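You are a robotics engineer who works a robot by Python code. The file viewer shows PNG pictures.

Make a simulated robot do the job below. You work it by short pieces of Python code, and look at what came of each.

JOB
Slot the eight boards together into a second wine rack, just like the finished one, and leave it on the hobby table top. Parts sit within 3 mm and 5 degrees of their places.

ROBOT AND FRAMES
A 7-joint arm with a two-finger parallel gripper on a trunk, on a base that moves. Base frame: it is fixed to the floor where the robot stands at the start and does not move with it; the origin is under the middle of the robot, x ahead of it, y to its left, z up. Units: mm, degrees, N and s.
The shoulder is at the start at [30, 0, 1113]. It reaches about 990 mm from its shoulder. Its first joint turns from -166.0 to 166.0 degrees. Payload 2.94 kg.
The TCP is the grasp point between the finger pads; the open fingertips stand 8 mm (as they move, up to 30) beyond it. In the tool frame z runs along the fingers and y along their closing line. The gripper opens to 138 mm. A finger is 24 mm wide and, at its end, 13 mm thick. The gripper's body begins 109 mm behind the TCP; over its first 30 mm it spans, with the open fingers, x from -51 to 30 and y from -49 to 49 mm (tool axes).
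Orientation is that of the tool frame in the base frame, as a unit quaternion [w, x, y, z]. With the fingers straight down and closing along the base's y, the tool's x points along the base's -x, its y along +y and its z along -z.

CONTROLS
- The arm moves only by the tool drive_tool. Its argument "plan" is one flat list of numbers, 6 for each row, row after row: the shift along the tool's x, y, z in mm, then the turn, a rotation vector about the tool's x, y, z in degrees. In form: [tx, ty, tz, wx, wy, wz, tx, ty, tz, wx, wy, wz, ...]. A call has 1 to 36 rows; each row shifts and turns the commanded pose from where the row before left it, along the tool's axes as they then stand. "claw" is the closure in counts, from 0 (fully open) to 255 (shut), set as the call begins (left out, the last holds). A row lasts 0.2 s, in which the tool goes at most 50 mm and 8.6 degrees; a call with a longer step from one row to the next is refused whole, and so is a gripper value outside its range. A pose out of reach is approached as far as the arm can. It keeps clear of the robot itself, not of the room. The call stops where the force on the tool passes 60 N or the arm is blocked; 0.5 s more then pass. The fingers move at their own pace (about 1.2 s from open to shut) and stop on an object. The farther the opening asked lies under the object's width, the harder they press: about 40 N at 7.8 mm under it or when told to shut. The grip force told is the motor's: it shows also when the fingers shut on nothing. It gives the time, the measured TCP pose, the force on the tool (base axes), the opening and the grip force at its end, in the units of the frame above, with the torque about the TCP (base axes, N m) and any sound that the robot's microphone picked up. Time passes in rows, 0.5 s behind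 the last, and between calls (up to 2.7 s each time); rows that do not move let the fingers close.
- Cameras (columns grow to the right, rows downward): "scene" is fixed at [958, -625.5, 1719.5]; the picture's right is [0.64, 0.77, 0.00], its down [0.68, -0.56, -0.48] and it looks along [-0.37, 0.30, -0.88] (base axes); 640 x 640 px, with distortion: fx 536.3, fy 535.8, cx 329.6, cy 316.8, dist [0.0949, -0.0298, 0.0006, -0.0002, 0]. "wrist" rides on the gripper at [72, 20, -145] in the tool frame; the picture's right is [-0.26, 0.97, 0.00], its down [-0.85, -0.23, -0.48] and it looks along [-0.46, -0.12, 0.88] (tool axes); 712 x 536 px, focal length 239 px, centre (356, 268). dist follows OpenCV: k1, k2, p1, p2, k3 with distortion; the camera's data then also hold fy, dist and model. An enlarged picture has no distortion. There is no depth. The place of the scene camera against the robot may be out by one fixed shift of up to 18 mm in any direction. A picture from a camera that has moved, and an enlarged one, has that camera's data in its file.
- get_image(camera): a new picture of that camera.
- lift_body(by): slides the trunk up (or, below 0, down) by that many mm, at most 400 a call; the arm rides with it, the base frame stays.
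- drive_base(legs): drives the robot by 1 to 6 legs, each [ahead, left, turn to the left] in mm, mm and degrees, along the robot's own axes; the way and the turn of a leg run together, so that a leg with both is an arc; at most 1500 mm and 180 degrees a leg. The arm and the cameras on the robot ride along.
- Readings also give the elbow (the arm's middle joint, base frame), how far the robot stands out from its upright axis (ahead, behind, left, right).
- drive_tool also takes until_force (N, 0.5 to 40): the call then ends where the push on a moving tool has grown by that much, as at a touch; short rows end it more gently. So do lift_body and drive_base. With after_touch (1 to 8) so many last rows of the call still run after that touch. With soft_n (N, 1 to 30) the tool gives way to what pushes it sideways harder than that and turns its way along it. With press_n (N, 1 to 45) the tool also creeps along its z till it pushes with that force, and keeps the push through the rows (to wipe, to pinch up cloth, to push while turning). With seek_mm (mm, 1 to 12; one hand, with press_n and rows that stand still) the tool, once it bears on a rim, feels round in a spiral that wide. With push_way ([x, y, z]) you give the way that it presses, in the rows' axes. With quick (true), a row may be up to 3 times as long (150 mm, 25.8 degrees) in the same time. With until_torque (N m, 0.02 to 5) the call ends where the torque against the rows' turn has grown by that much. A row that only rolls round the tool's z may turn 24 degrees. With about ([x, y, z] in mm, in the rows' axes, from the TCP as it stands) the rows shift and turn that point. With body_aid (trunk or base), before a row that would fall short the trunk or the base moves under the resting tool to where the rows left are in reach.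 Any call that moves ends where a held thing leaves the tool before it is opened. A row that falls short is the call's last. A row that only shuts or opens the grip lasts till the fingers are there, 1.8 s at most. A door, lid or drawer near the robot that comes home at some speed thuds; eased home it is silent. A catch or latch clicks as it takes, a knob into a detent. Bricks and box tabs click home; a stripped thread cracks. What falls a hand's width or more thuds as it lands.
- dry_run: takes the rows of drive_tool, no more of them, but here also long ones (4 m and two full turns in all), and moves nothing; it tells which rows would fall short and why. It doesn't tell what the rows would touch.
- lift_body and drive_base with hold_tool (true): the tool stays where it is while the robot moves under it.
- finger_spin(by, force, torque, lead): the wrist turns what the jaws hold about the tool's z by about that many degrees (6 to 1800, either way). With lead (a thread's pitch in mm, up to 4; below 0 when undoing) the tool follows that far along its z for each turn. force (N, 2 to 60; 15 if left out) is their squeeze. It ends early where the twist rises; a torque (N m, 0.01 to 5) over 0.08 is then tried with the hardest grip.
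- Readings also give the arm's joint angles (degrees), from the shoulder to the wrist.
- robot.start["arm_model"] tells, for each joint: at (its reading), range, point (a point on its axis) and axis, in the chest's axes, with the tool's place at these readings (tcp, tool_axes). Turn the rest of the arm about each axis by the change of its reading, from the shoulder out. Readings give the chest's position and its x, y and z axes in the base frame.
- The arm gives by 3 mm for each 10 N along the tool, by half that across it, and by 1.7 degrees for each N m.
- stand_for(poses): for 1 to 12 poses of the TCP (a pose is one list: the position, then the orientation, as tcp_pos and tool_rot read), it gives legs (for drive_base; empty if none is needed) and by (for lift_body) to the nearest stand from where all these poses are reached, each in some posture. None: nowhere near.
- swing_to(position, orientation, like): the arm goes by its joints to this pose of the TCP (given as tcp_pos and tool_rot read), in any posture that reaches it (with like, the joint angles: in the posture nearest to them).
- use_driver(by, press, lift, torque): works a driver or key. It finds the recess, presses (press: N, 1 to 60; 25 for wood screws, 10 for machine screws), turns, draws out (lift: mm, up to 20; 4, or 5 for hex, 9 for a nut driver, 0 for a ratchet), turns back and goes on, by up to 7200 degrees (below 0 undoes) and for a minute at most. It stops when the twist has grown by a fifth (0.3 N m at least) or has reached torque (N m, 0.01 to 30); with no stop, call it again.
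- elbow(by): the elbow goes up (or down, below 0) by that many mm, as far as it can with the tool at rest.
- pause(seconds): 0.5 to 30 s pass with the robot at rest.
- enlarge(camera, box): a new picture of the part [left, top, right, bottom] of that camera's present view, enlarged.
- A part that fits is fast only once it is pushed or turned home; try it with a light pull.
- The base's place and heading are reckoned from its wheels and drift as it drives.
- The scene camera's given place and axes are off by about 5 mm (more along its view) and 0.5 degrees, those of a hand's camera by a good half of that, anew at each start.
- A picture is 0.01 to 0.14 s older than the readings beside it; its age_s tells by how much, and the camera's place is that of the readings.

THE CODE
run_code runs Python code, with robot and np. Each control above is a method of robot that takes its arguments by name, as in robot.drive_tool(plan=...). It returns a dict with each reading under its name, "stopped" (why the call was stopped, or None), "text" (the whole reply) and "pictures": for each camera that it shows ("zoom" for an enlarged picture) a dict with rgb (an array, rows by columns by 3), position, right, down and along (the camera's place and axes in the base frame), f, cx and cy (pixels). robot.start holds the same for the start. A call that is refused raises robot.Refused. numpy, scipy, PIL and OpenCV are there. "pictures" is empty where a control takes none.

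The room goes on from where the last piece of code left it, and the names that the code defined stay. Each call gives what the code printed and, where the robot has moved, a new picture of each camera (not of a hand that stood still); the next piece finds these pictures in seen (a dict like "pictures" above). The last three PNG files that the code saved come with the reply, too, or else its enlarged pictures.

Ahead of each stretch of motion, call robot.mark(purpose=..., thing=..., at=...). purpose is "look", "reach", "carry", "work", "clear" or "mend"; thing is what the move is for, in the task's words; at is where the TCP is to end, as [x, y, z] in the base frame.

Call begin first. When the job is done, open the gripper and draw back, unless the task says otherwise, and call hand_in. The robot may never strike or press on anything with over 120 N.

Request:
begin()

```text
The code runs in /workdir/runs/start0.
t: 0.0
tcp_pos: [174.9, -395.2, 1046.2]
tool_rot: [0.0, -0.001, 1.0, -0.001]
wrist_force: [-0.3, 0.7, -0.4]
wrist_torque: [-0.01, 0.02, 0.03]
opening: 138.1
finger_force: 0.1
joint angles: [71.6, 10.5, 2.0, 108.8, -0.4, 60.6, -69.4]
elbow: [62.5, -94.1, 1463.3]
trunk travel left (down, up): [-333.0, 120.0]
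robot x, y, heading: [4.0, 1.3, -0.0]
stands out: [283.0, 283.0, 283.0, 488.0]
chest position: [0.8, -0.6, 1113.1]
chest axes: [[1.0, 0.0, 0.0], [0.0, 1.0, 0.0], [0.0, 0.0, 1.0]]
at 0 s; pictures: scene, wrist
```

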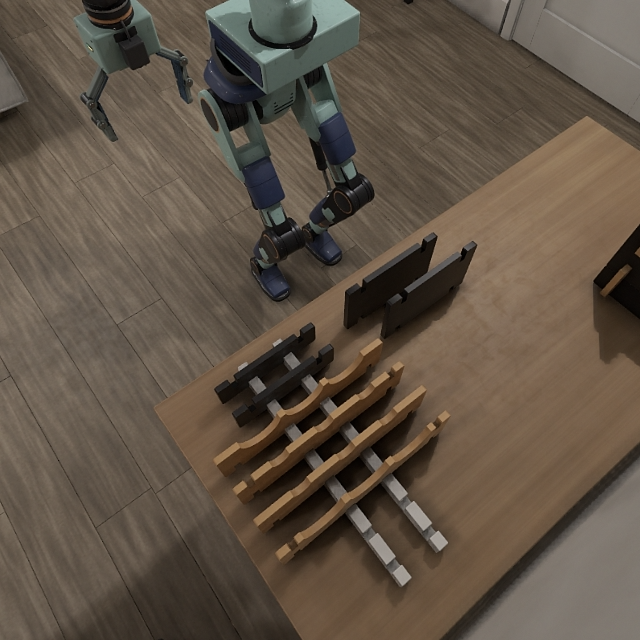

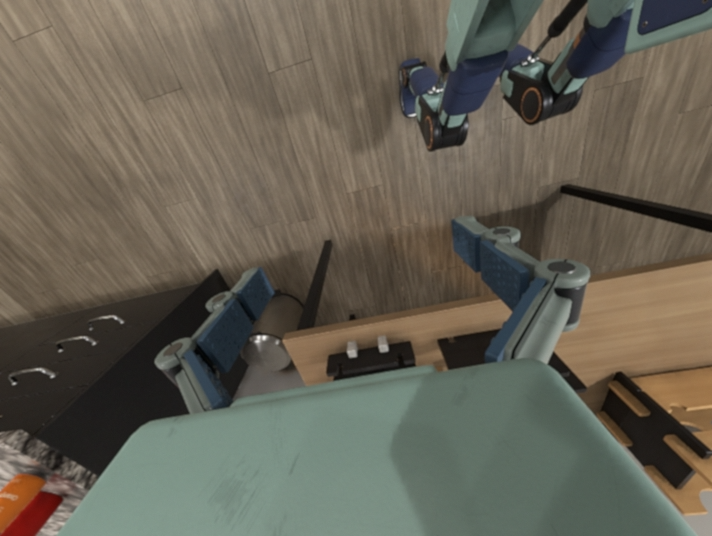

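```python
from PIL import Image
import cv2
print(robot.start.keys())
print(robot.start['arm_model'])
for k,v in robot.start['pictures'].items():
    print(k,{a:b for a,b in v.items() if a!='rgb'})
def save(p,name):
    Image.fromarray(p['rgb'] if isinstance(p,dict) else p).save(name)
Z={}
for n,(c,b) in dict(a=('scene',[190,310,470,590]),b=('scene',[330,210,490,370]),c=('wrist',[572,360,712,500])).items():
    r=robot.enlarge(camera=c,box=b)
    p=r['pictures']['zoom'];Z[n]=p
    print(p['rgb'].shape,{a:b for a,b in p.items() if a!='rgb'})
    save(p,n+'.png')
```

```text
dict_keys(['stopped', 'text', 't', 'tcp_pos', 'tool_rot', 'wrist_force', 'wrist_torque', 'opening', 'finger_force', 'joint angles', 'elbow', 'trunk travel left (down, up)', 'robot x, y, heading', 'stands out', 'chest position', 'chest axes', 'pictures', 'arm_model'])
{'at': [71.63, 10.54, 2.02, 108.84, -0.43, 60.63, -69.44], 'range': [[-164.0, 164.0], [-84.0, 118.0], [-147.0, 147.0], [2.0, 147.0], [-164.0, 164.0], [-115.0, 115.0], [-172.0, 172.0]], 'point': [[30.0, 0.0, -140.0], [30.0, 0.0, 0.0], [36.2, -18.8, 106.2], [62.5, -94.0, 347.7], [102.4, -201.2, 322.5], [175.3, -395.4, 205.8], [175.3, -395.4, 135.8]], 'axis': [[0.0, 0.0, -1.0], [0.949, 0.3152, 0.0], [0.0577, -0.1736, 0.9831], [0.9375, 0.3478, 0.0064], [0.3061, -0.816, -0.4904], [0.9363, 0.3512, 0.0], [0.0, 0.0, -1.0]], 'slides': [False, False, False, False, False, False, False], 'tcp': [175.3, -395.4, -66.2], 'tool_axes': [[-1.0, 0.0, 0.0], [0.0, 1.0, 0.0], [0.0, 0.0, -1.0]]}
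scene {'position': array([ 958. , -625.5, 1719.5]), 'right': array([0.6363, 0.7715, 0.    ]), 'down': array([ 0.6772, -0.5585, -0.479 ]), 'along': array([-0.3695,  0.3048, -0.8778]), 'f': 536.3, 'cx': 329.6, 'cy': 316.8, 'fy': 535.8, 'dist': array([ 0.0949, -0.0298,  0.0006, -0.0002,  0.    ]), 'model': 'radial', 'age_s': 0.025}
wrist {'position': array([ 103.8, -377.1, 1192.6]), 'right': array([2.619e-01, 9.651e-01, 5.000e-04]), 'down': array([ 0.8488, -0.2306,  0.4759]), 'along': array([ 0.4593, -0.1241, -0.8795]), 'f': 238.8, 'cx': 356.0, 'cy': 268.0, 'age_s': 0.021}
(640, 640, 3) {'position': array([ 958. , -625.5, 1719.5]), 'right': array([0.6363, 0.7715, 0.    ]), 'down': array([ 0.6772, -0.5585, -0.479 ]), 'along': array([-0.3695,  0.3048, -0.8778]), 'f': 1233.5, 'cx': 318.9, 'cy': 20.1, 'age_s': 0.025}
(640, 640, 3) {'position': array([ 958. , -625.5, 1719.5]), 'right': array([0.6363, 0.7715, 0.    ]), 'down': array([ 0.6772, -0.5585, -0.479 ]), 'along': array([-0.3695,  0.3048, -0.8778]), 'f': 2148.4, 'cx': 0.4, 'cy': 426.8, 'age_s': 0.025}
(536, 712, 3) {'position': array([ 103.8, -377.1, 1192.6]), 'right': array([2.619e-01, 9.651e-01, 5.000e-04]), 'down': array([ 0.8488, -0.2306,  0.4759]), 'along': array([ 0.4593, -0.1241, -0.8795]), 'f': 914.4, 'cx': -651.0, 'cy': -352.2, 'age_s': 0.021}
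at 0 s; pictures: a.png, b.png, c.png
```

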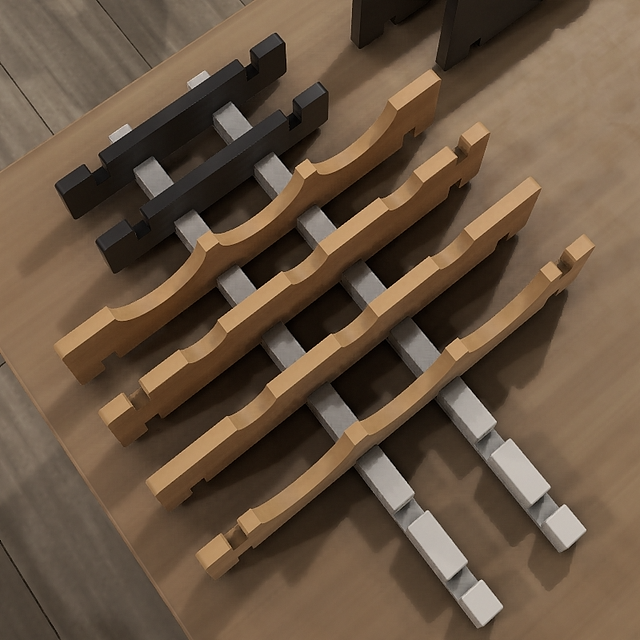

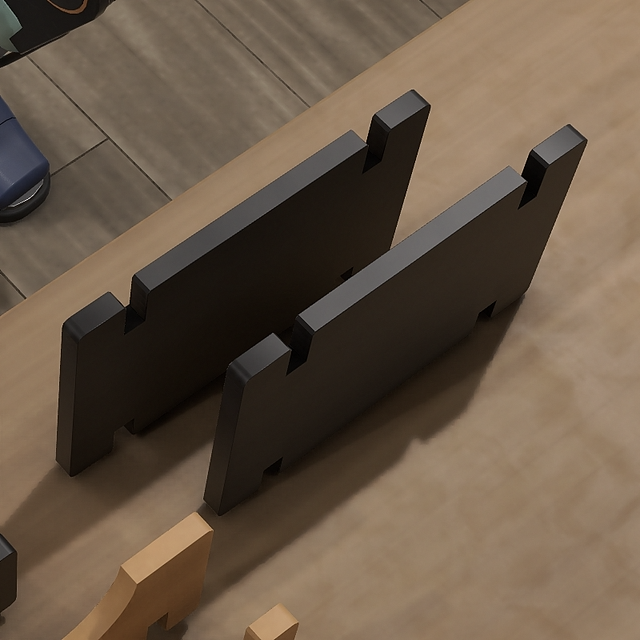

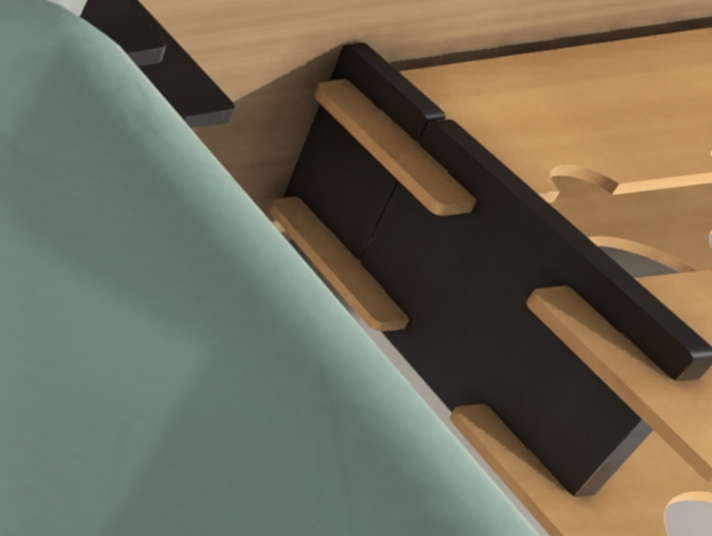

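```python
for n,(c,b) in dict(a=('scene',[520,205,640,325]),b=('wrist',[620,360,712,536]),c=('wrist',[290,300,450,420])).items():
    r=robot.enlarge(camera=c,box=b)
    p=r['pictures']['zoom'];Z[n+'2']=p
    print(p['rgb'].shape,{a:b for a,b in p.items() if a!='rgb'})
    save(p,n+'.png')
```

```text
(640, 640, 3) {'position': array([ 958. , -625.5, 1719.5]), 'right': array([0.6363, 0.7715, 0.    ]), 'down': array([ 0.6772, -0.5585, -0.479 ]), 'along': array([-0.3695,  0.3048, -0.8778]), 'f': 2896.5, 'cx': -1003.4, 'cy': 596.2, 'age_s': 0.025}
(536, 712, 3) {'position': array([ 103.8, -377.1, 1192.6]), 'right': array([2.619e-01, 9.651e-01, 5.000e-04]), 'down': array([ 0.8488, -0.2306,  0.4759]), 'along': array([ 0.4593, -0.1241, -0.8795]), 'f': 727.3, 'cx': -372.2, 'cy': -280.2, 'age_s': 0.021}
(536, 712, 3) {'position': array([ 103.8, -377.1, 1192.6]), 'right': array([2.619e-01, 9.651e-01, 5.000e-04]), 'down': array([ 0.8488, -0.2306,  0.4759]), 'along': array([ 0.4593, -0.1241, -0.8795]), 'f': 1062.8, 'cx': 293.7, 'cy': -141.4, 'age_s': 0.021}
at 0 s; pictures: a.png, b.png, c.png
```

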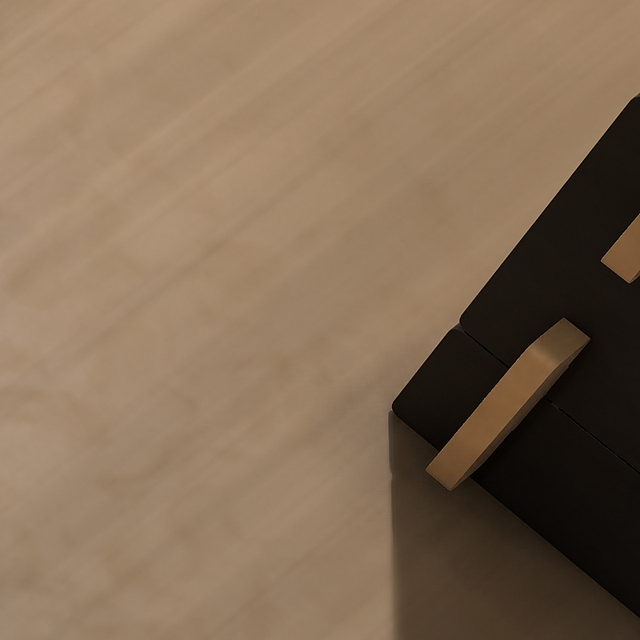

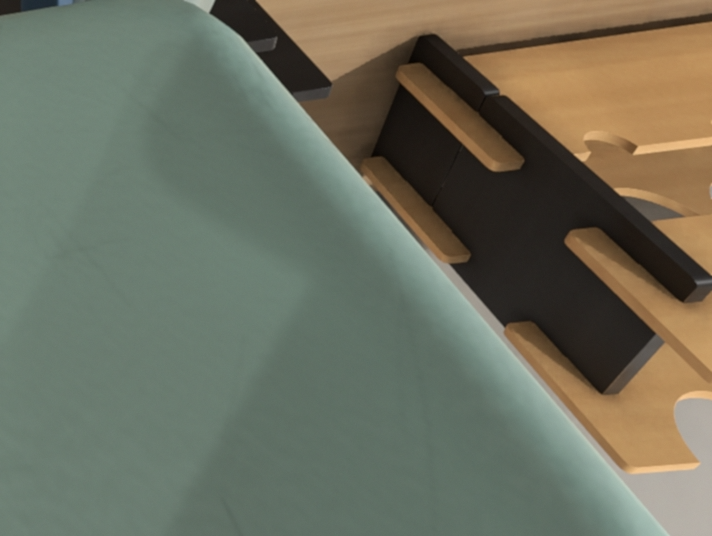

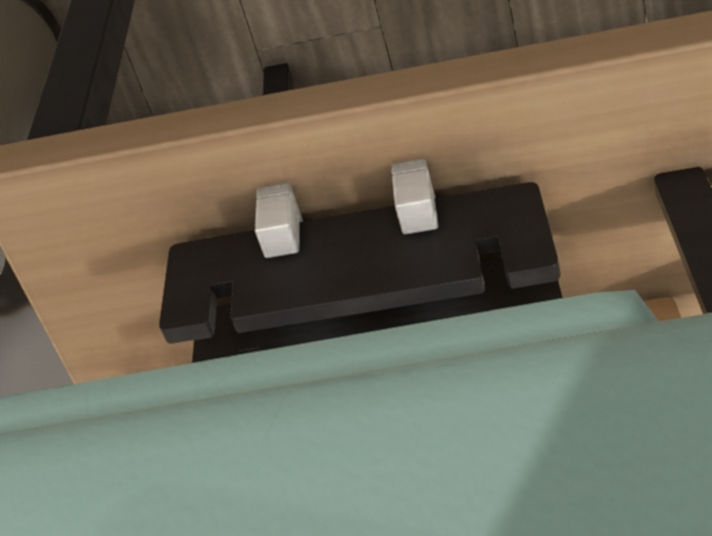

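```python
from scipy.spatial.transform import Rotation as Rot
from scipy.optimize import least_squares
np.set_printoptions(precision=2,suppress=True,linewidth=160)
def camR(p):
    M=np.array([p['right'],p['down'],p['along']],float).T
    u,s,vt=np.linalg.svd(M);return u@vt
def ray(p,uv):
    if 'dist' in p:
        K=np.array([[p['f'],0,p['cx']],[0,p['fy'],p['cy']],[0,0,1]])
        x,y=cv2.undistortPoints(np.array([[uv]],float),K,np.array(p['dist']))[0,0]
    else:
        x=(uv[0]-p['cx'])/p['f'];y=(uv[1]-p['cy'])/p['f']
    d=camR(p)@np.array([x,y,1.]);return np.array(p['position'],float),d/np.linalg.norm(d)
def onz(p,uv,z):
    o,d=ray(p,uv);return o+d*(z-o[2])/d[2]
def proj(p,X):
    X=np.atleast_2d(X);c=(X-p['position'])@camR(p)
    if 'dist' in p:
        K=np.array([[p['f'],0,p['cx']],[0,p['fy'],p['cy']],[0,0,1]])
        return cv2.projectPoints(c,np.zeros(3),np.zeros(3),K,np.array(p['dist']))[0][:,0]
    return np.c_[c[:,0]/c[:,2]*p['f']+p['cx'],c[:,1]/c[:,2]*p['f']+p['cy']]
def tri(*obs):
    A=np.zeros((3,3));b=np.zeros(3);rs=[]
    for p,uv in obs:
        o,d=ray(p,uv);M=np.eye(3)-np.outer(d,d);A+=M;b+=M@o;rs.append((M,o))
    X=np.linalg.solve(A,b);return X,[round(float(np.linalg.norm(M@(X-o))),1) for M,o in rs]
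S0=robot.start['pictures']['scene'];W0=robot.start['pictures']['wrist']
print(tri((S0,(153.5,408)),(W0,(283,340))))
print(tri((Z['a'],(54,184)),(Z['c2'],(161,330))))
print(tri((Z['a'],(275,32)),(Z['c2'],(559,265))))
print(tri((Z['a'],(108,135)),(Z['c2'],(256,230))))
print(tri((Z['a'],(203,70)),(Z['c2'],(435,199))))
print(tri((Z['a2'],(392,408)),(Z['c'],(342,46))))
print(tri((Z['a2'],(565,318)),(Z['c'],(438,207))))
```

```text
(array([ 487.88, -668.4 ,  748.28]), [3.5, 3.5])
(array([ 556.96, -567.69,  816.31]), [4.8, 4.8])
(array([ 563.48, -354.86,  817.62]), [7.1, 7.1])
(array([ 534.53, -508.57,  782.81]), [6.1, 6.1])
(array([ 537.53, -411.57,  782.61]), [5.1, 5.1])
(array([838.37, 174.44, 754.65]), [9.5, 9.5])
(array([868.36, 160.3 , 854.  ]), [16.2, 16.2])
at 0 s; pictures: none, as the robot has not moved
```

```python
def mosaic(cam,box,tile=106):
    l,t,r,b=box;ps=[]
    tw=tile if cam=='scene' else tile*712/640; th=tile if cam=='scene' else tile*536/640
    nx=int(np.ceil((r-l-tw)/(tw*0.9)))+1;ny=int(np.ceil((b-t-th)/(th*0.9)))+1
    for y in np.linspace(t,max(t,b-th),max(ny,1)):
        for x in np.linspace(l,max(l,r-tw),max(nx,1)):
            ps.append(robot.enlarge(camera=cam,box=[float(x),float(y),float(x+tw),float(y+th)])['pictures']['zoom'])
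    f=float(np.mean([p['f'] for p in ps]))
    x0=min(-p['cx']/p['f'] for p in ps)*f;x1=max((p['rgb'].shape[1]-p['cx'])/p['f'] for p in ps)*f
    y0=min(-p['cy']/p['f'] for p in ps)*f;y1=max((p['rgb'].shape[0]-p['cy'])/p['f'] for p in ps)*f
    W,H=int(x1-x0),int(y1-y0);acc=np.zeros((H,W,3),np.float32);w=np.zeros((H,W),np.float32)
    for p in ps:
        s=f/p['f'];M=np.array([[s,0,-p['cx']*s-x0],[0,s,-p['cy']*s-y0]])
        m=cv2.warpAffine(np.ones(p['rgb'].shape[:2],np.float32),M,(W,H));m=(m>0.999).astype(np.float32)
        acc+=cv2.warpAffine(p['rgb'].astype(np.float32),M,(W,H))*m[...,None];w+=m
    q={k:ps[0][k] for k in ('position','right','down','along')};q.update(f=f,cx=-x0,cy=-y0,rgb=(acc/np.maximum(w,1)[...,None]).clip(0,255).astype(np.uint8))
    return q
import time
t0=time.time()
M0=mosaic('scene',[200,220,490,595]);print(time.time()-t0,M0['rgb'].shape,M0['f'],M0['cx'],M0['cy'])
def gam(a,g=0.6): return (255*(a/255.)**g).astype(np.uint8)
save(gam(M0['rgb']),'M0.png')
for uv in [(153.5,408),(588,116),(640,150),(300,640),(440,640),(640,445),(346,329),(383,338),(461,283),(404,587),(441,551),(594,281),(280,563),(221,478)]:
    print(uv,onz(S0,uv,750))
```

```text
10.000353336334229 (2248, 1753, 3) 3256.3333333333335 784.1347867649326 586.6199800590008
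(153.5, 408) [ 490.54 -665.2   750.  ]
(588, 116) [519.15 573.25 750.  ]
(640, 150) [670.83 571.72 750.  ]
(300, 640) [ 952.06 -678.64  750.  ]
(440, 640) [1086.06 -514.55  750.  ]
(640, 445) [1099.89  -28.98  750.  ]
(346, 329) [ 592.93 -281.14  750.  ]
(383, 338) [ 655.85 -236.88  750.  ]
(461, 283) [664.08 -21.89 750.  ]
(404, 587) [1001.88 -508.64  750.  ]
(441, 551) [1002.84 -426.15  750.  ]
(594, 281) [835.93 192.52 750.  ]
(280, 563) [ 849.83 -640.47  750.  ]
(221, 478) [ 677.12 -640.25  750.  ]
at 0 s; pictures: none, as the robot has not moved
```

View /workdir/runs/start0/M0.png

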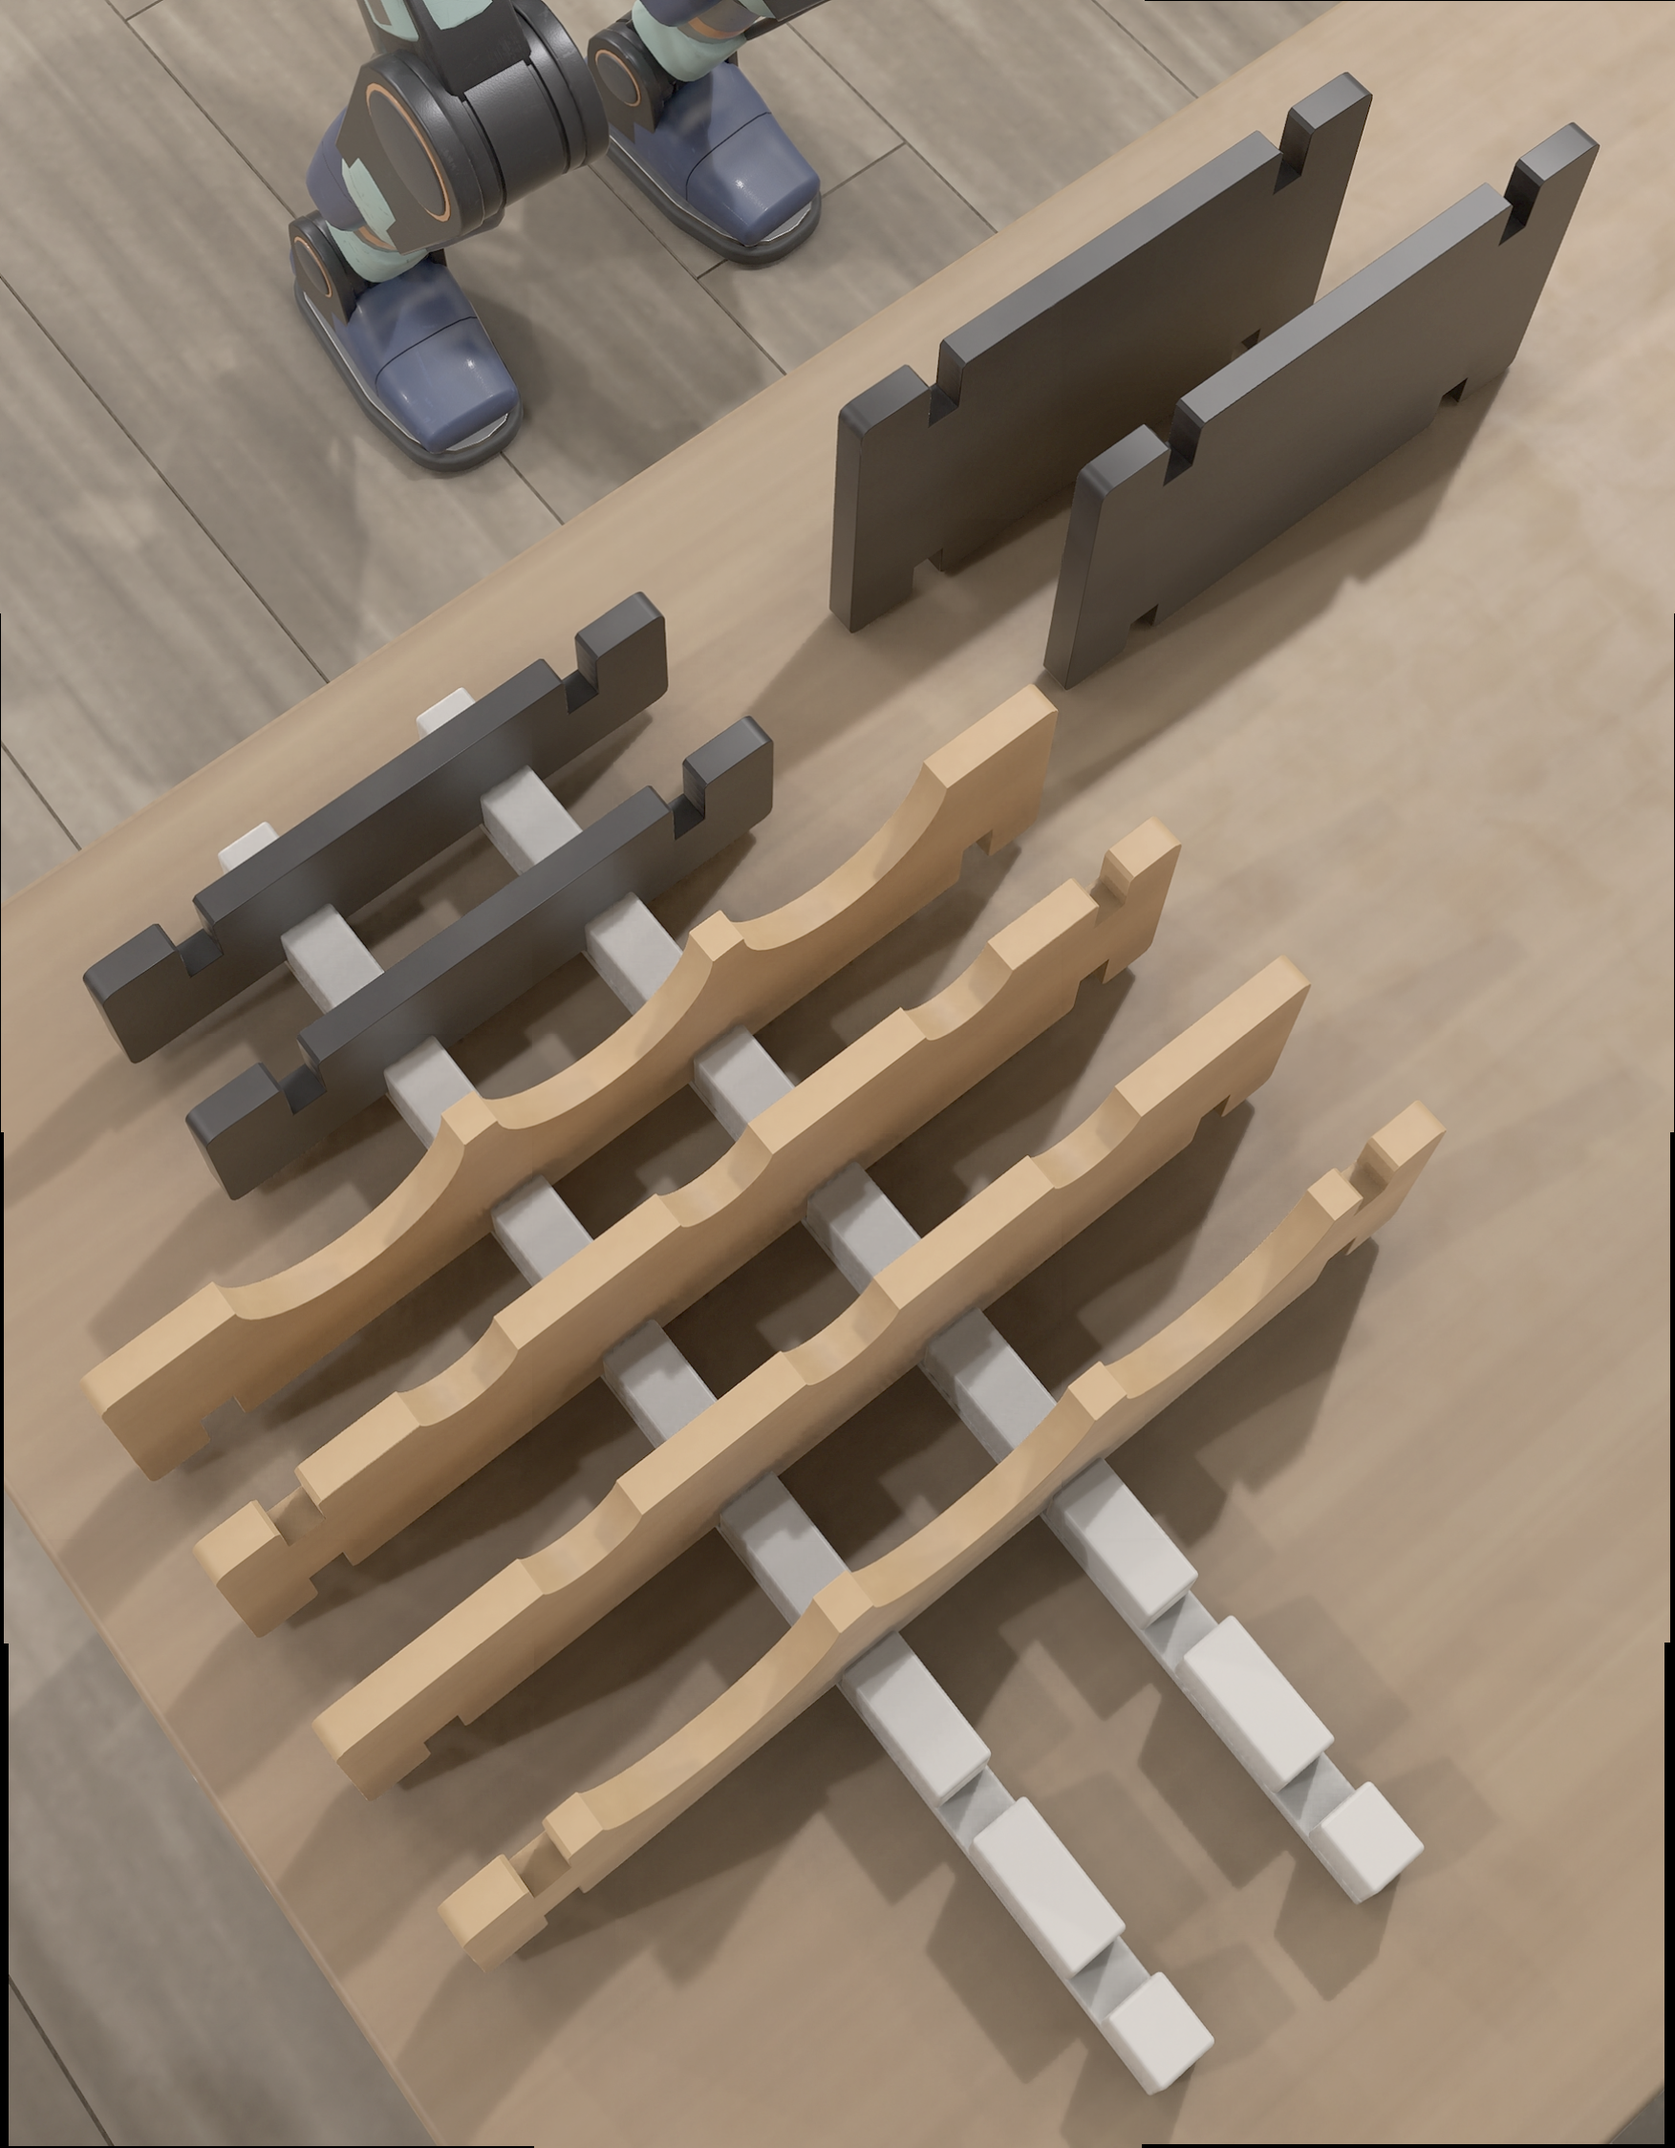

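```python
k=1753/1703
def P0(u,v): return (u*k,v*k)
def vert(p,top,bot,zb):
    B=onz(p,bot,zb);o,d=ray(p,top)
    s=((B-o)[:2]@d[:2])/(d[:2]@d[:2]);return B,o+d*s
print(vert(M0,P0(873,446),P0(865,645),750))
print(vert(M0,P0(1121,507),P0(1084,702),750))
print(vert(M0,P0(1628,146),P0(1535,375),750))
def crop(p,box,s=3,g=0.6,name=None):
    l,t,r,b=[int(x) for x in box]
    a=cv2.resize(gam(p['rgb'][t:b,l:r],g),None,fx=s,fy=s,interpolation=cv2.INTER_CUBIC)
    if name: save(a,name)
    return a
crop(M0,[840,320,1300,740],2.5,name='a.png')
crop(M0,[60,900,420,1280],3,name='b.png')
crop(M0,[940,700,1300,1100],3,name='c.png')
```

```text
(array([ 595.27, -280.19,  750.  ]), array([ 594.33, -281.18,  883.44]))
(array([ 659.5, -236.7,  750. ]), array([ 658.93, -237.14,  883.8 ]))
(array([665.74, -22.33, 750.  ]), array([665.96, -22.22, 888.8 ]))
at 0 s; pictures: a.png, b.png, c.png
```

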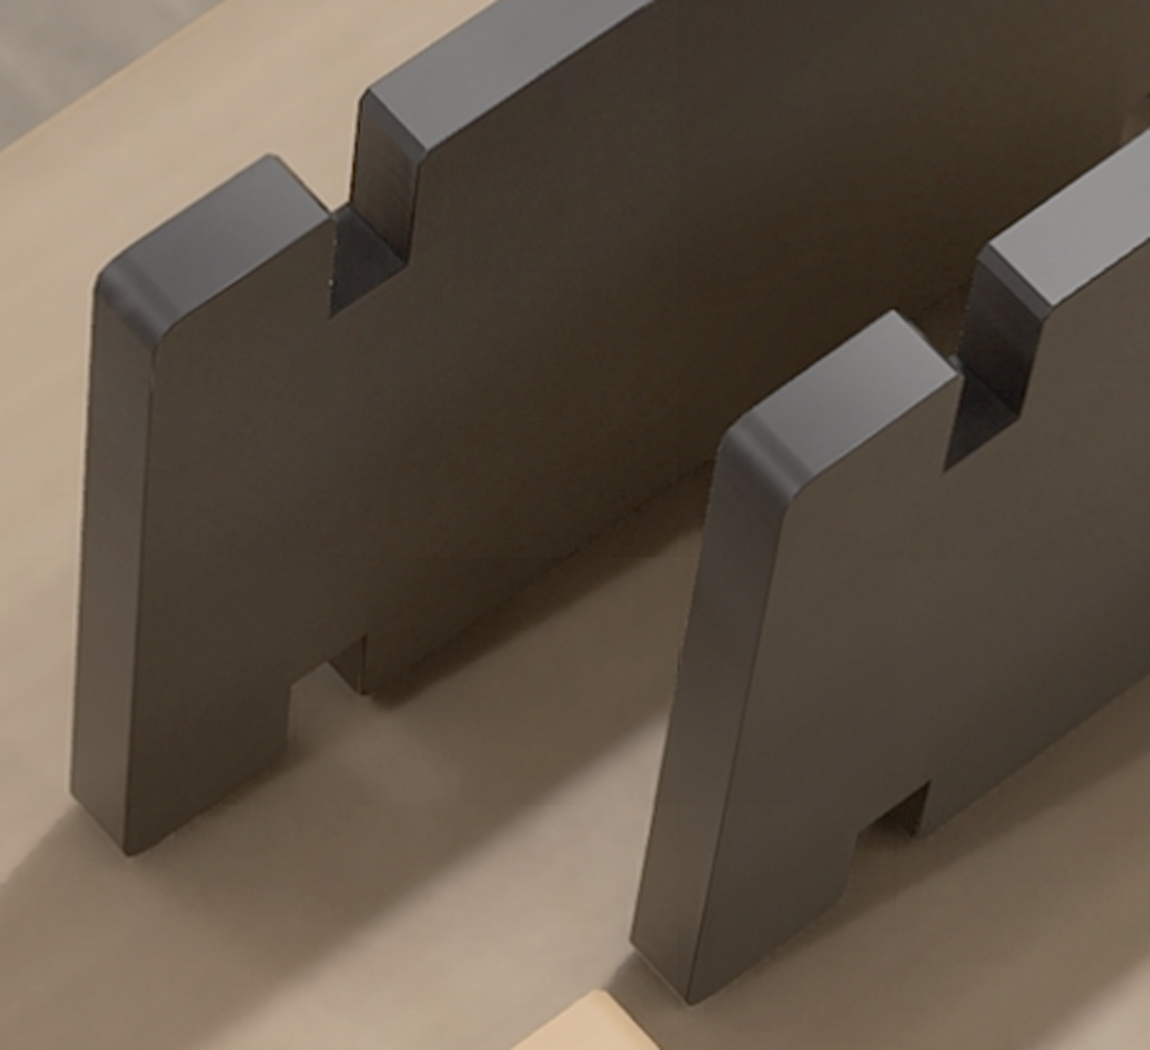

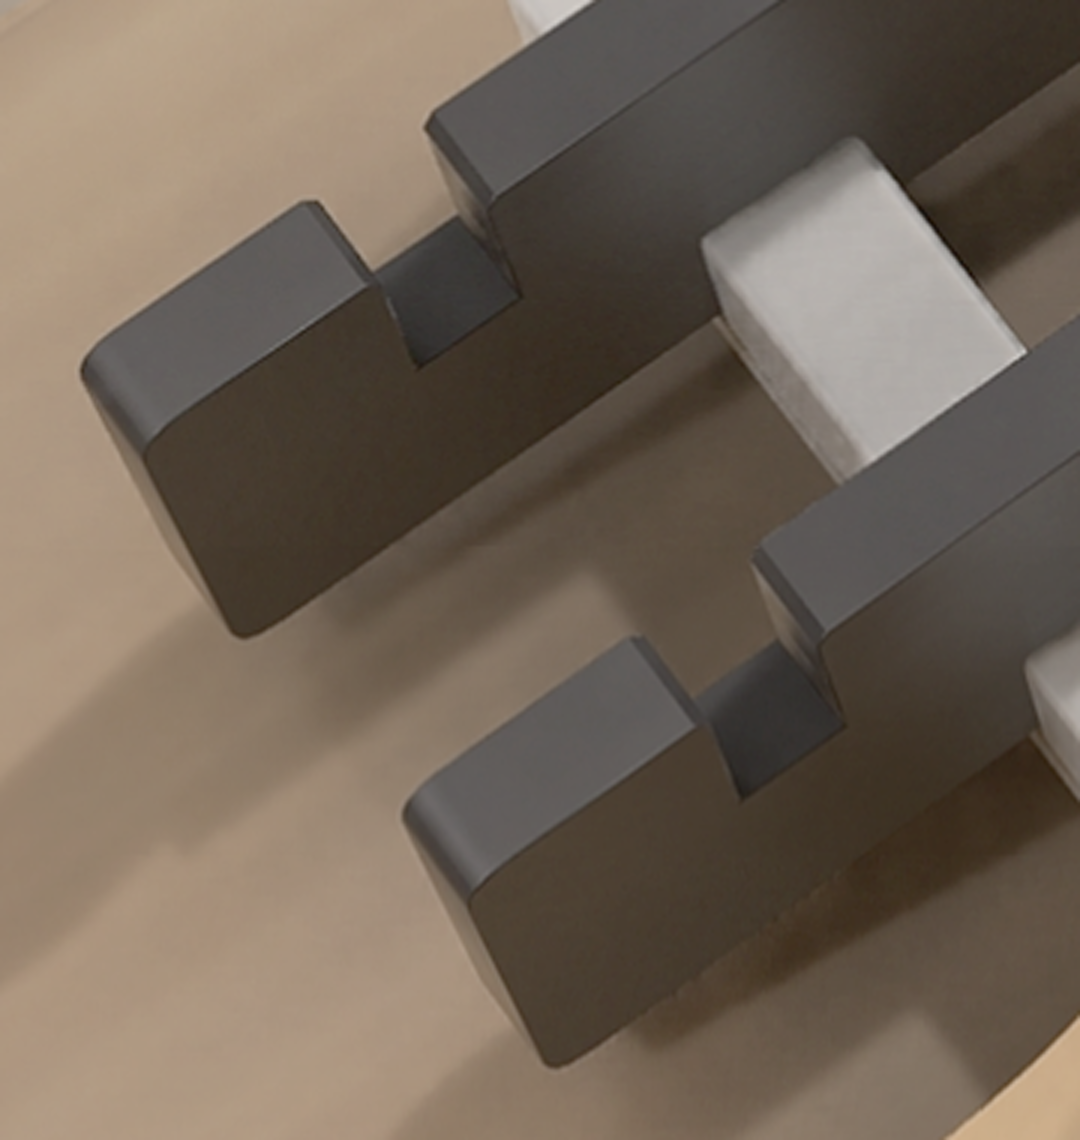

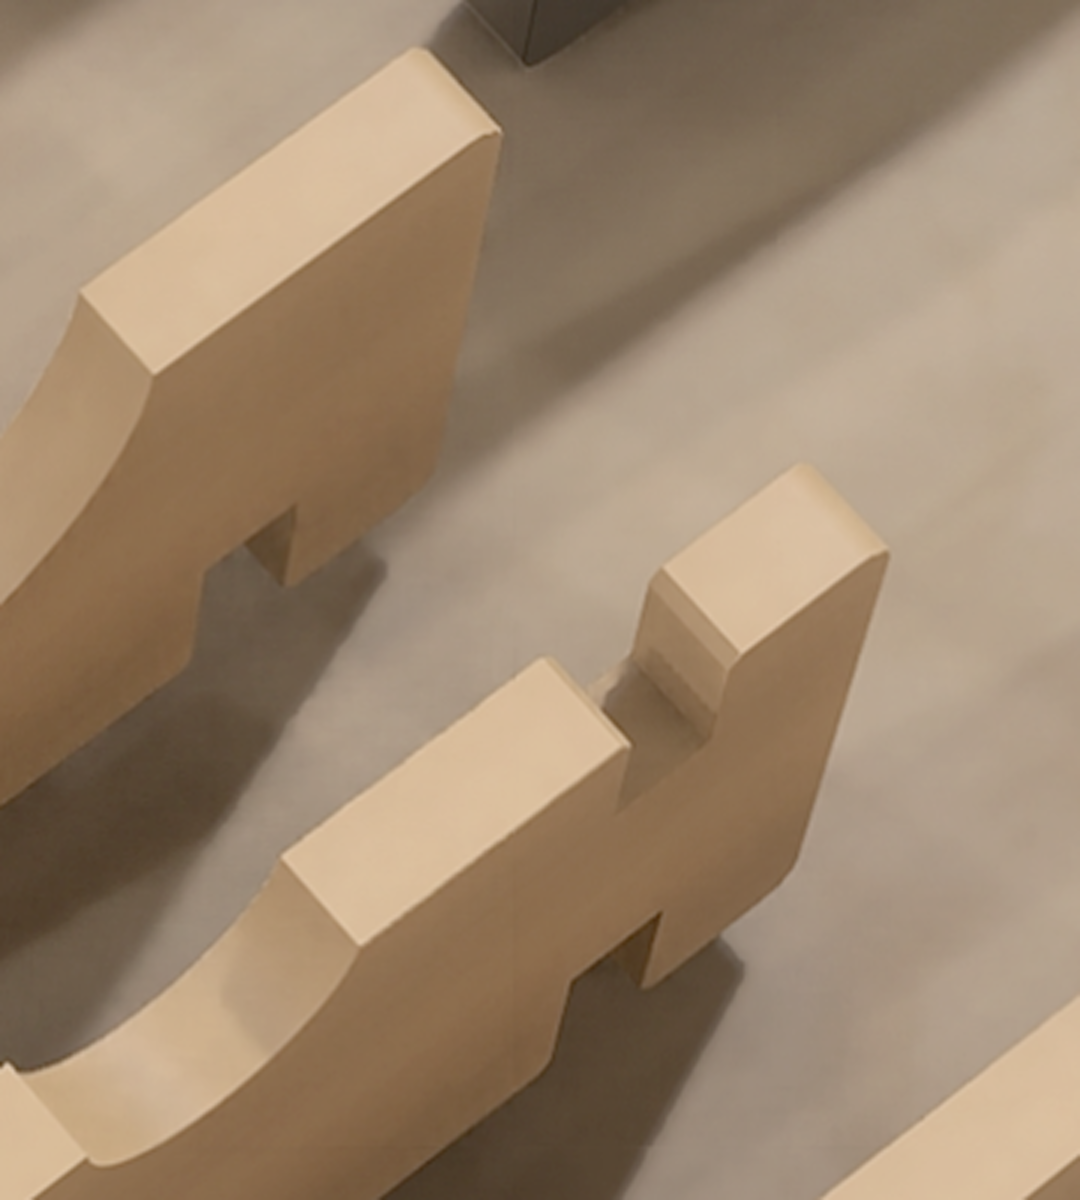

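```python
def onplane(p,uv,P,n):
    o,d=ray(p,uv);n=np.array(n,float);return o+d*((np.array(P)-o)@n)/(d@n)
A=lambda u,v:(840+u/2.5,320+v/2.5)
B=lambda u,v:(60+u/3,900+v/3)
C=lambda u,v:(940+u/3,700+v/3)
p1=onz(M0,A(692,1007),750);p2=onz(M0,P0(1535,375),750);e=(p2-p1)/np.linalg.norm(p2-p1);n=np.array([e[1],-e[0],0])
print('thick',(onz(M0,A(631,943),750)-p1)@n)
for uv in [A(692,1007),A(783,515),A(815,478),A(955,378),A(945,472),A(1020,415),A(1043,320),A(1053,306),A(858,833),A(930,780),A(918,838),P0(1536,208),P0(1524,250),P0(1552,229),P0(1570,183),P0(1626,148),P0(1467,403),P0(1492,385)]:
    X=onplane(M0,uv,p1,n);print('side',round((X-p1)@e,1),round(X[2]-750,1))
for zb in (758,760):
  p1=onz(M0,B(270,630),zb);p2=onz(M0,P0(668,708),zb);e=(p2-p1)/np.linalg.norm(p2-p1);n=np.array([e[1],-e[0],0]);print(p1,p2)
  for uv in [B(147,457),B(228,628),B(180,415),B(365,285),B(382,283),B(418,370),B(522,297),B(490,208),B(503,194),P0(571,693),P0(578,725),P0(607,704),P0(607,670),P0(676,628),P0(679,695)]:
    X=onplane(M0,uv,p1,n);print('foot',round((X-p1)@e,1),round(X[2]-zb,1))
zb=760
p1=onz(M0,P0(275,1658),zb);p2=onz(M0,C(770,893),zb);e=(p2-p1)/np.linalg.norm(p2-p1);n=np.array([e[1],-e[0],0]);print(p1,p2)
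for uv in [P0(222,1612),P0(284,1557),P0(296,1573),P0(332,1544),P0(315,1605),P0(349,1579),P0(426,1446),P0(526,1371),P0(692,1243),P0(786,1172),C(360,946),C(625,748),C(617,812),C(712,738),C(740,657),C(888,555),C(798,860),C(662,912),C(570,980)]:
    X=onplane(M0,uv,p1,n);print('rail',round((X-p1)@e,1),round(X[2]-zb,1))
print(vert(M0,P0(1234,2075),P0(1222,2088),750))
```

```text
thick -12.19792161881382
side 0.0 0.0
side -1.6 133.5
side 2.9 137.5
side 24.8 137.8
side 27.1 113.1
side 39.1 114.1
side 39.0 136.6
side 40.3 138.6
side 26.6 18.6
side 39.2 18.9
side 39.7 1.7
side 172.7 140.4
side 174.9 114.9
side 187.4 115.8
side 187.6 141.2
side 214.0 137.8
side 174.9 20.0
side 187.1 19.9
[ 570.72 -560.26  758.  ] [ 574.12 -349.97  758.  ]
foot -3.0 55.5
foot -3.7 7.1
foot 1.6 59.4
foot 23.3 59.5
foot 24.9 57.5
foot 24.7 34.0
foot 37.3 34.0
foot 37.6 57.4
foot 39.4 58.4
foot 173.1 58.1
foot 174.3 33.2
foot 186.2 33.6
foot 187.5 56.7
foot 215.3 52.5
foot 215.1 3.8
[ 571.53 -560.39  760.  ] [ 574.92 -350.54  760.  ]
foot -3.0 55.4
foot -3.7 7.1
foot 1.6 59.3
foot 23.2 59.4
foot 24.8 57.4
foot 24.6 34.0
foot 37.2 33.9
foot 37.6 57.3
foot 39.3 58.3
foot 172.8 58.0
foot 174.0 33.1
foot 185.8 33.5
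foot 187.1 56.6
foot 214.9 52.4
foot 214.7 3.8
[ 742.19 -631.04  760.  ] [ 749.97 -285.96  760.  ]
rail -3.6 82.7
rail 17.4 89.3
rail 17.8 66.8
rail 29.9 68.0
rail 17.4 22.3
rail 29.2 22.0
rail 64.2 91.4
rail 97.7 90.0
rail 155.4 90.9
rail 189.0 90.0
rail 280.0 89.1
rail 313.6 87.6
rail 314.9 69.1
rail 327.2 69.5
rail 328.2 88.5
rail 347.9 84.9
rail 348.5 4.2
rail 327.0 23.5
rail 314.4 24.6
(array([1000.04, -495.09,  750.  ]), array([ 998.45, -494.6 ,  780.98]))
at 0 s; pictures: none, as the robot has not moved
```

```python
src='''
from scipy.ndimage import map_coordinates
def profile(kind,D):
    # list of (u,w,sharp)
    w=D['w']/2;c=D['c']
    if kind=='foot': L,H,s,dt,db=D['Lf'],D['Hf'],D['s1']/2,D['df'],0
    elif kind=='side': L,H,s,dt,db=D['Lf'],D['Hs'],D['s1']/2,D['dst'],D['dsb']
    elif kind[0]=='L': L,H,s,dt,db=D['Lr'],D['Hr'],D['s2']/2,D['drt'],D['drb']
    else: L,H,s,dt,db=D['Lr'],D['Hu'],D['s2']/2,0,D['dub']
    r=D['r'];P=[];h=L/2
    def corner(cx,cy,a0):
        for a in np.radians(a0+np.array([0,30,60,90])): P.append((cx+r*np.cos(a),cy+r*np.sin(a),0))
    corner(-h+r,r,180)
    if db:
        for m in (-s,s): P+= [(m-w-c,0,1),(m-w,c,0),(m-w,db,1),(m+w,db,1),(m+w,c,0),(m+w+c,0,1)]
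    corner(h-r,r,270);corner(h-r,H-r,0)
    def ts(m): return [(m+w+c,H,1),(m+w,H-c,0),(m+w,H-dt,1),(m-w,H-dt,1),(m-w,H-c,0),(m-w-c,H,1)]
    if dt: P+=ts(s)
    if kind[0] in 'LU':
        a,d=(D['wb']/2,D['db']) if kind[1]=='b' else (D['wn']/2,D['dn'])
        R=(a*a+d*d)/(2*d);th=2*np.arctan2(d,a)
        for m in (D['p'],0,-D['p']):
            for i,q in enumerate(np.linspace(th,-th,17)): P.append((m+R*np.sin(q),H-d+R-R*np.cos(q),1 if i in (0,16) else 0))
    if dt: P+=ts(-s)
    corner(-h+r,H-r,90)
    return np.array(P,float)
def layout(kind,D,step=2.5):
    P=profile(kind,D);n=len(P);I=[]
    for i in range(n):
        j=(i+1)%n;l=np.linalg.norm(P[j,:2]-P[i,:2]);m=max(1,int(l/step)) if l<40 else int(l/step/1.5)
        if l<2.3: continue
        for v in (-1,1):
            for a in (np.arange(m)+.5)/m: I.append((i,j,v,v,a))
    for i in range(n):
        if P[i,2]:
            for a in (0.2,0.4,0.6,0.8): I.append((i,i,-1,1,a))
    return np.array(I)
def lpts(kind,D,I):
    P=profile(kind,D);i=I[:,0].astype(int);j=I[:,1].astype(int)
    A=np.c_[P[i,0],I[:,2]*D['t']/2,P[i,1]];B=np.c_[P[j,0],I[:,3]*D['t']/2,P[j,1]]
    T=B-A;return A+T*I[:,4:5],T/np.linalg.norm(T,axis=1)[:,None]
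def poseR(q): return Rot.from_euler('ZYX',q[3:6],degrees=True).as_matrix()
def toW(q,X): return X@poseR(q).T+np.array(q[:3])
def inpoly(P,U):
    x,y=U[:,0:1],U[:,1:2];x1,y1=P[:,0],P[:,1];x2,y2=np.roll(x1,-1),np.roll(y1,-1)
    with np.errstate(all='ignore'):
        return (((y1>y)!=(y2>y))&(x<(x2-x1)*(y-y1)/(y2-y1)+x1)).sum(1)%2==1
def hidden(cam,X,boards,D):
    h=np.zeros(len(X),bool)
    for kind,q in boards:
        if kind=='box': P=np.array([[-q[6]/2,0],[q[6]/2,0],[q[6]/2,q[8]],[-q[6]/2,q[8]]]);t=q[7]
        else: P=profile(kind,D)[:,:2];t=D['t']
        R=poseR(q);o=(np.array(cam['position'])-q[:3])@R;x=(X-q[:3])@R;d=o-x;d/=np.linalg.norm(d,axis=1)[:,None]
        with np.errstate(all='ignore'):
            a=(-t/2+.02-x[:,1])/d[:,1];b=(t/2-.02-x[:,1])/d[:,1]
        s0=np.maximum(np.minimum(a,b),0.8);s1=np.minimum(np.maximum(a,b),500);ok=np.where((s1>s0)&~h)[0]
        for f in np.linspace(0,1,14):
            U=x[ok]+d[ok]*(s0[ok]+(s1[ok]-s0[ok])*f)[:,None]
            h[ok]|=inpoly(P,U[:,[0,2]])
    return h
def prep(cam):
    if '_g' not in cam: cam['_g']=cv2.GaussianBlur(cam['rgb'].astype(np.float32),(0,0),cam.get('sig',0.8))
    return cam['_g']
def match(cam,kind,q,D,others,rng,thr=2.0,step=2.5):
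    I=layout(kind,D,step);X,T=lpts(kind,D,I);Xw=toW(q,X);Tw=T@poseR(q).T
    front=((Xw-cam['position'])@np.array(cam['along']))>20
    uv=proj(cam,Xw);t=proj(cam,Xw+Tw*.5)-uv;t/=np.linalg.norm(t,axis=1)[:,None]+1e-9;n=np.c_[-t[:,1],t[:,0]]
    H,W=cam['rgb'].shape[:2]
    ok=front&(uv[:,0]>rng+3)&(uv[:,0]<W-rng-4)&(uv[:,1]>rng+3)&(uv[:,1]<H-rng-4)
    ok[ok]=~hidden(cam,Xw[ok],[(kind,q)]+others,D)
    I,uv,n,t=I[ok],uv[ok],n[ok],t[ok];g=prep(cam);s=np.arange(-rng-1,rng+1.01,.5)
    if len(I)==0: return I,uv,n,np.zeros(0)
    V=0
    for a in (-1.5,0,1.5):
        S=uv[:,None]+n[:,None]*s[None,:,None]+t[:,None]*a
        V=V+np.stack([map_coordinates(g[...,c],[S[...,1],S[...,0]],order=1,mode='nearest') for c in range(3)],-1)/3
    G=np.linalg.norm(V[:,2:]-V[:,:-2],axis=2)/1.732;ss=s[1:-1]
    pk=np.zeros_like(G,bool);pk[:,1:-1]=(G[:,1:-1]>=G[:,2:])&(G[:,1:-1]>=G[:,:-2])
    sc=np.sqrt(G)*pk*np.exp(-(ss/rng)**2*.7)[None];j=sc.argmax(1).clip(1,len(ss)-2);r=np.arange(len(j))
    a,b,c=G[r,j-1],G[r,j],G[r,j+1];off=ss[j]+.5*np.clip(.5*(a-c)/(a-2*b+c-1e-9),-1,1)
    good=(b>thr)&(sc.max(1)>0)
    return I[good],(uv+n*off[:,None])[good],n[good],np.minimum(1,b[good]/8)**.5
def overlay(cam,boards,D,box=None,s=1,g=0.6,name=None,extra=[],step=1.5):
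    H,W=cam['rgb'].shape[:2];l,t,r,b=[int(x) for x in (box if box is not None else [0,0,W,H])];l=max(l,0);t=max(t,0)
    a=cv2.resize(gam(cam['rgb'][t:b,l:r],g),None,fx=s,fy=s,interpolation=cv2.INTER_CUBIC if s>=1 else cv2.INTER_AREA).copy()
    for kind,q in boards:
        X,_=lpts(kind,D,layout(kind,D,step));X=toW(q,X);X=X[((X-cam['position'])@np.array(cam['along']))>20];X=X[~hidden(cam,X,boards+extra,D)]
        if len(X)==0: continue
        for u,v in (proj(cam,X)-[l,t]+.5)*s-.5:
            if 0<=u<a.shape[1] and 0<=v<a.shape[0]: cv2.circle(a,(int(u*16),int(v*16)),14,(0,255,0),-1,cv2.LINE_AA,4)
    if name: save(a,name)
    return a
def adj(cam,rv,dp=(0,0,0)):
    c=dict(cam);R=Rot.from_rotvec(rv,degrees=True).as_matrix()@camR(cam)
    c.update(right=R[:,0],down=R[:,1],along=R[:,2],position=np.array(cam['position'])+dp);return c
'''
exec(src)
D=dict(t=12.,w=12.4,c=1.5,r=4.,Lf=217.,Hf=59.,s1=148.5,df=25.,Hs=139.,dst=25.,dsb=19.5,Lr=352.,Hr=90.,Hu=90.,s2=297.,drt=21.,drb=23.,dub=23.,p=91.,wb=78.,db=28.,wn=34.,dn=14.)
def mid(a,b,z): 
    p,q=onz(M0,P0(*a),z),onz(M0,P0(*b),z);d=q-p;return (p+q)/2,np.degrees(np.arctan2(d[1],d[0])),np.linalg.norm(d)
BD={}
for nme,kind,a,b,z,H in [('F1','foot',(207,920),(560,682),819,59),('F2','foot',(315,1061),(671,812),819,59),('Ub','Ub',(229,1320),(950,787),850,90),('Ln','Ln',(415,1430),(1016,972),850,90),('Un','Un',(538,1601),(1146,1120),850,90),('Lb','Lb',(599,1840),(1343,1226),850,90),('S1','side',(971,354),(1290,144),889,139),('S2','side',(1213,417),(1523,196),889,139)]:
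    c,y,l=mid(a,b,z);print(nme,c,y,l);BD[nme]=(kind,np.array([c[0],c[1],z-H,y,0,0]))
prep(M0)
overlay(M0,list(BD.values()),D,box=[50,50,1750,2100],s=0.8,name='a.png',step=3)
```

```text
F1 [ 567.26 -454.76  819.  ] 88.12733414834753 133.1898732589312
F2 [ 625.08 -455.77  819.  ] 88.18927965143185 133.10246215186316
Ub [ 683.24 -457.77  850.  ] 88.91421418435387 261.06918978968156
Ln [ 740.37 -459.02  850.  ] 88.69661820991634 215.07377978985093
Un [ 797.59 -460.51  850.  ] 88.63587269375296 215.37326594847255
Lb [ 855.14 -461.77  850.  ] 88.657562458941 261.139244665586
S1 [ 593.44 -172.17  889.  ] 87.72773701007652 132.5364211330843
S2 [ 656.75 -129.46  889.  ] 88.76501567290822 133.44378788690562
at 0 s; pictures: a.png
```

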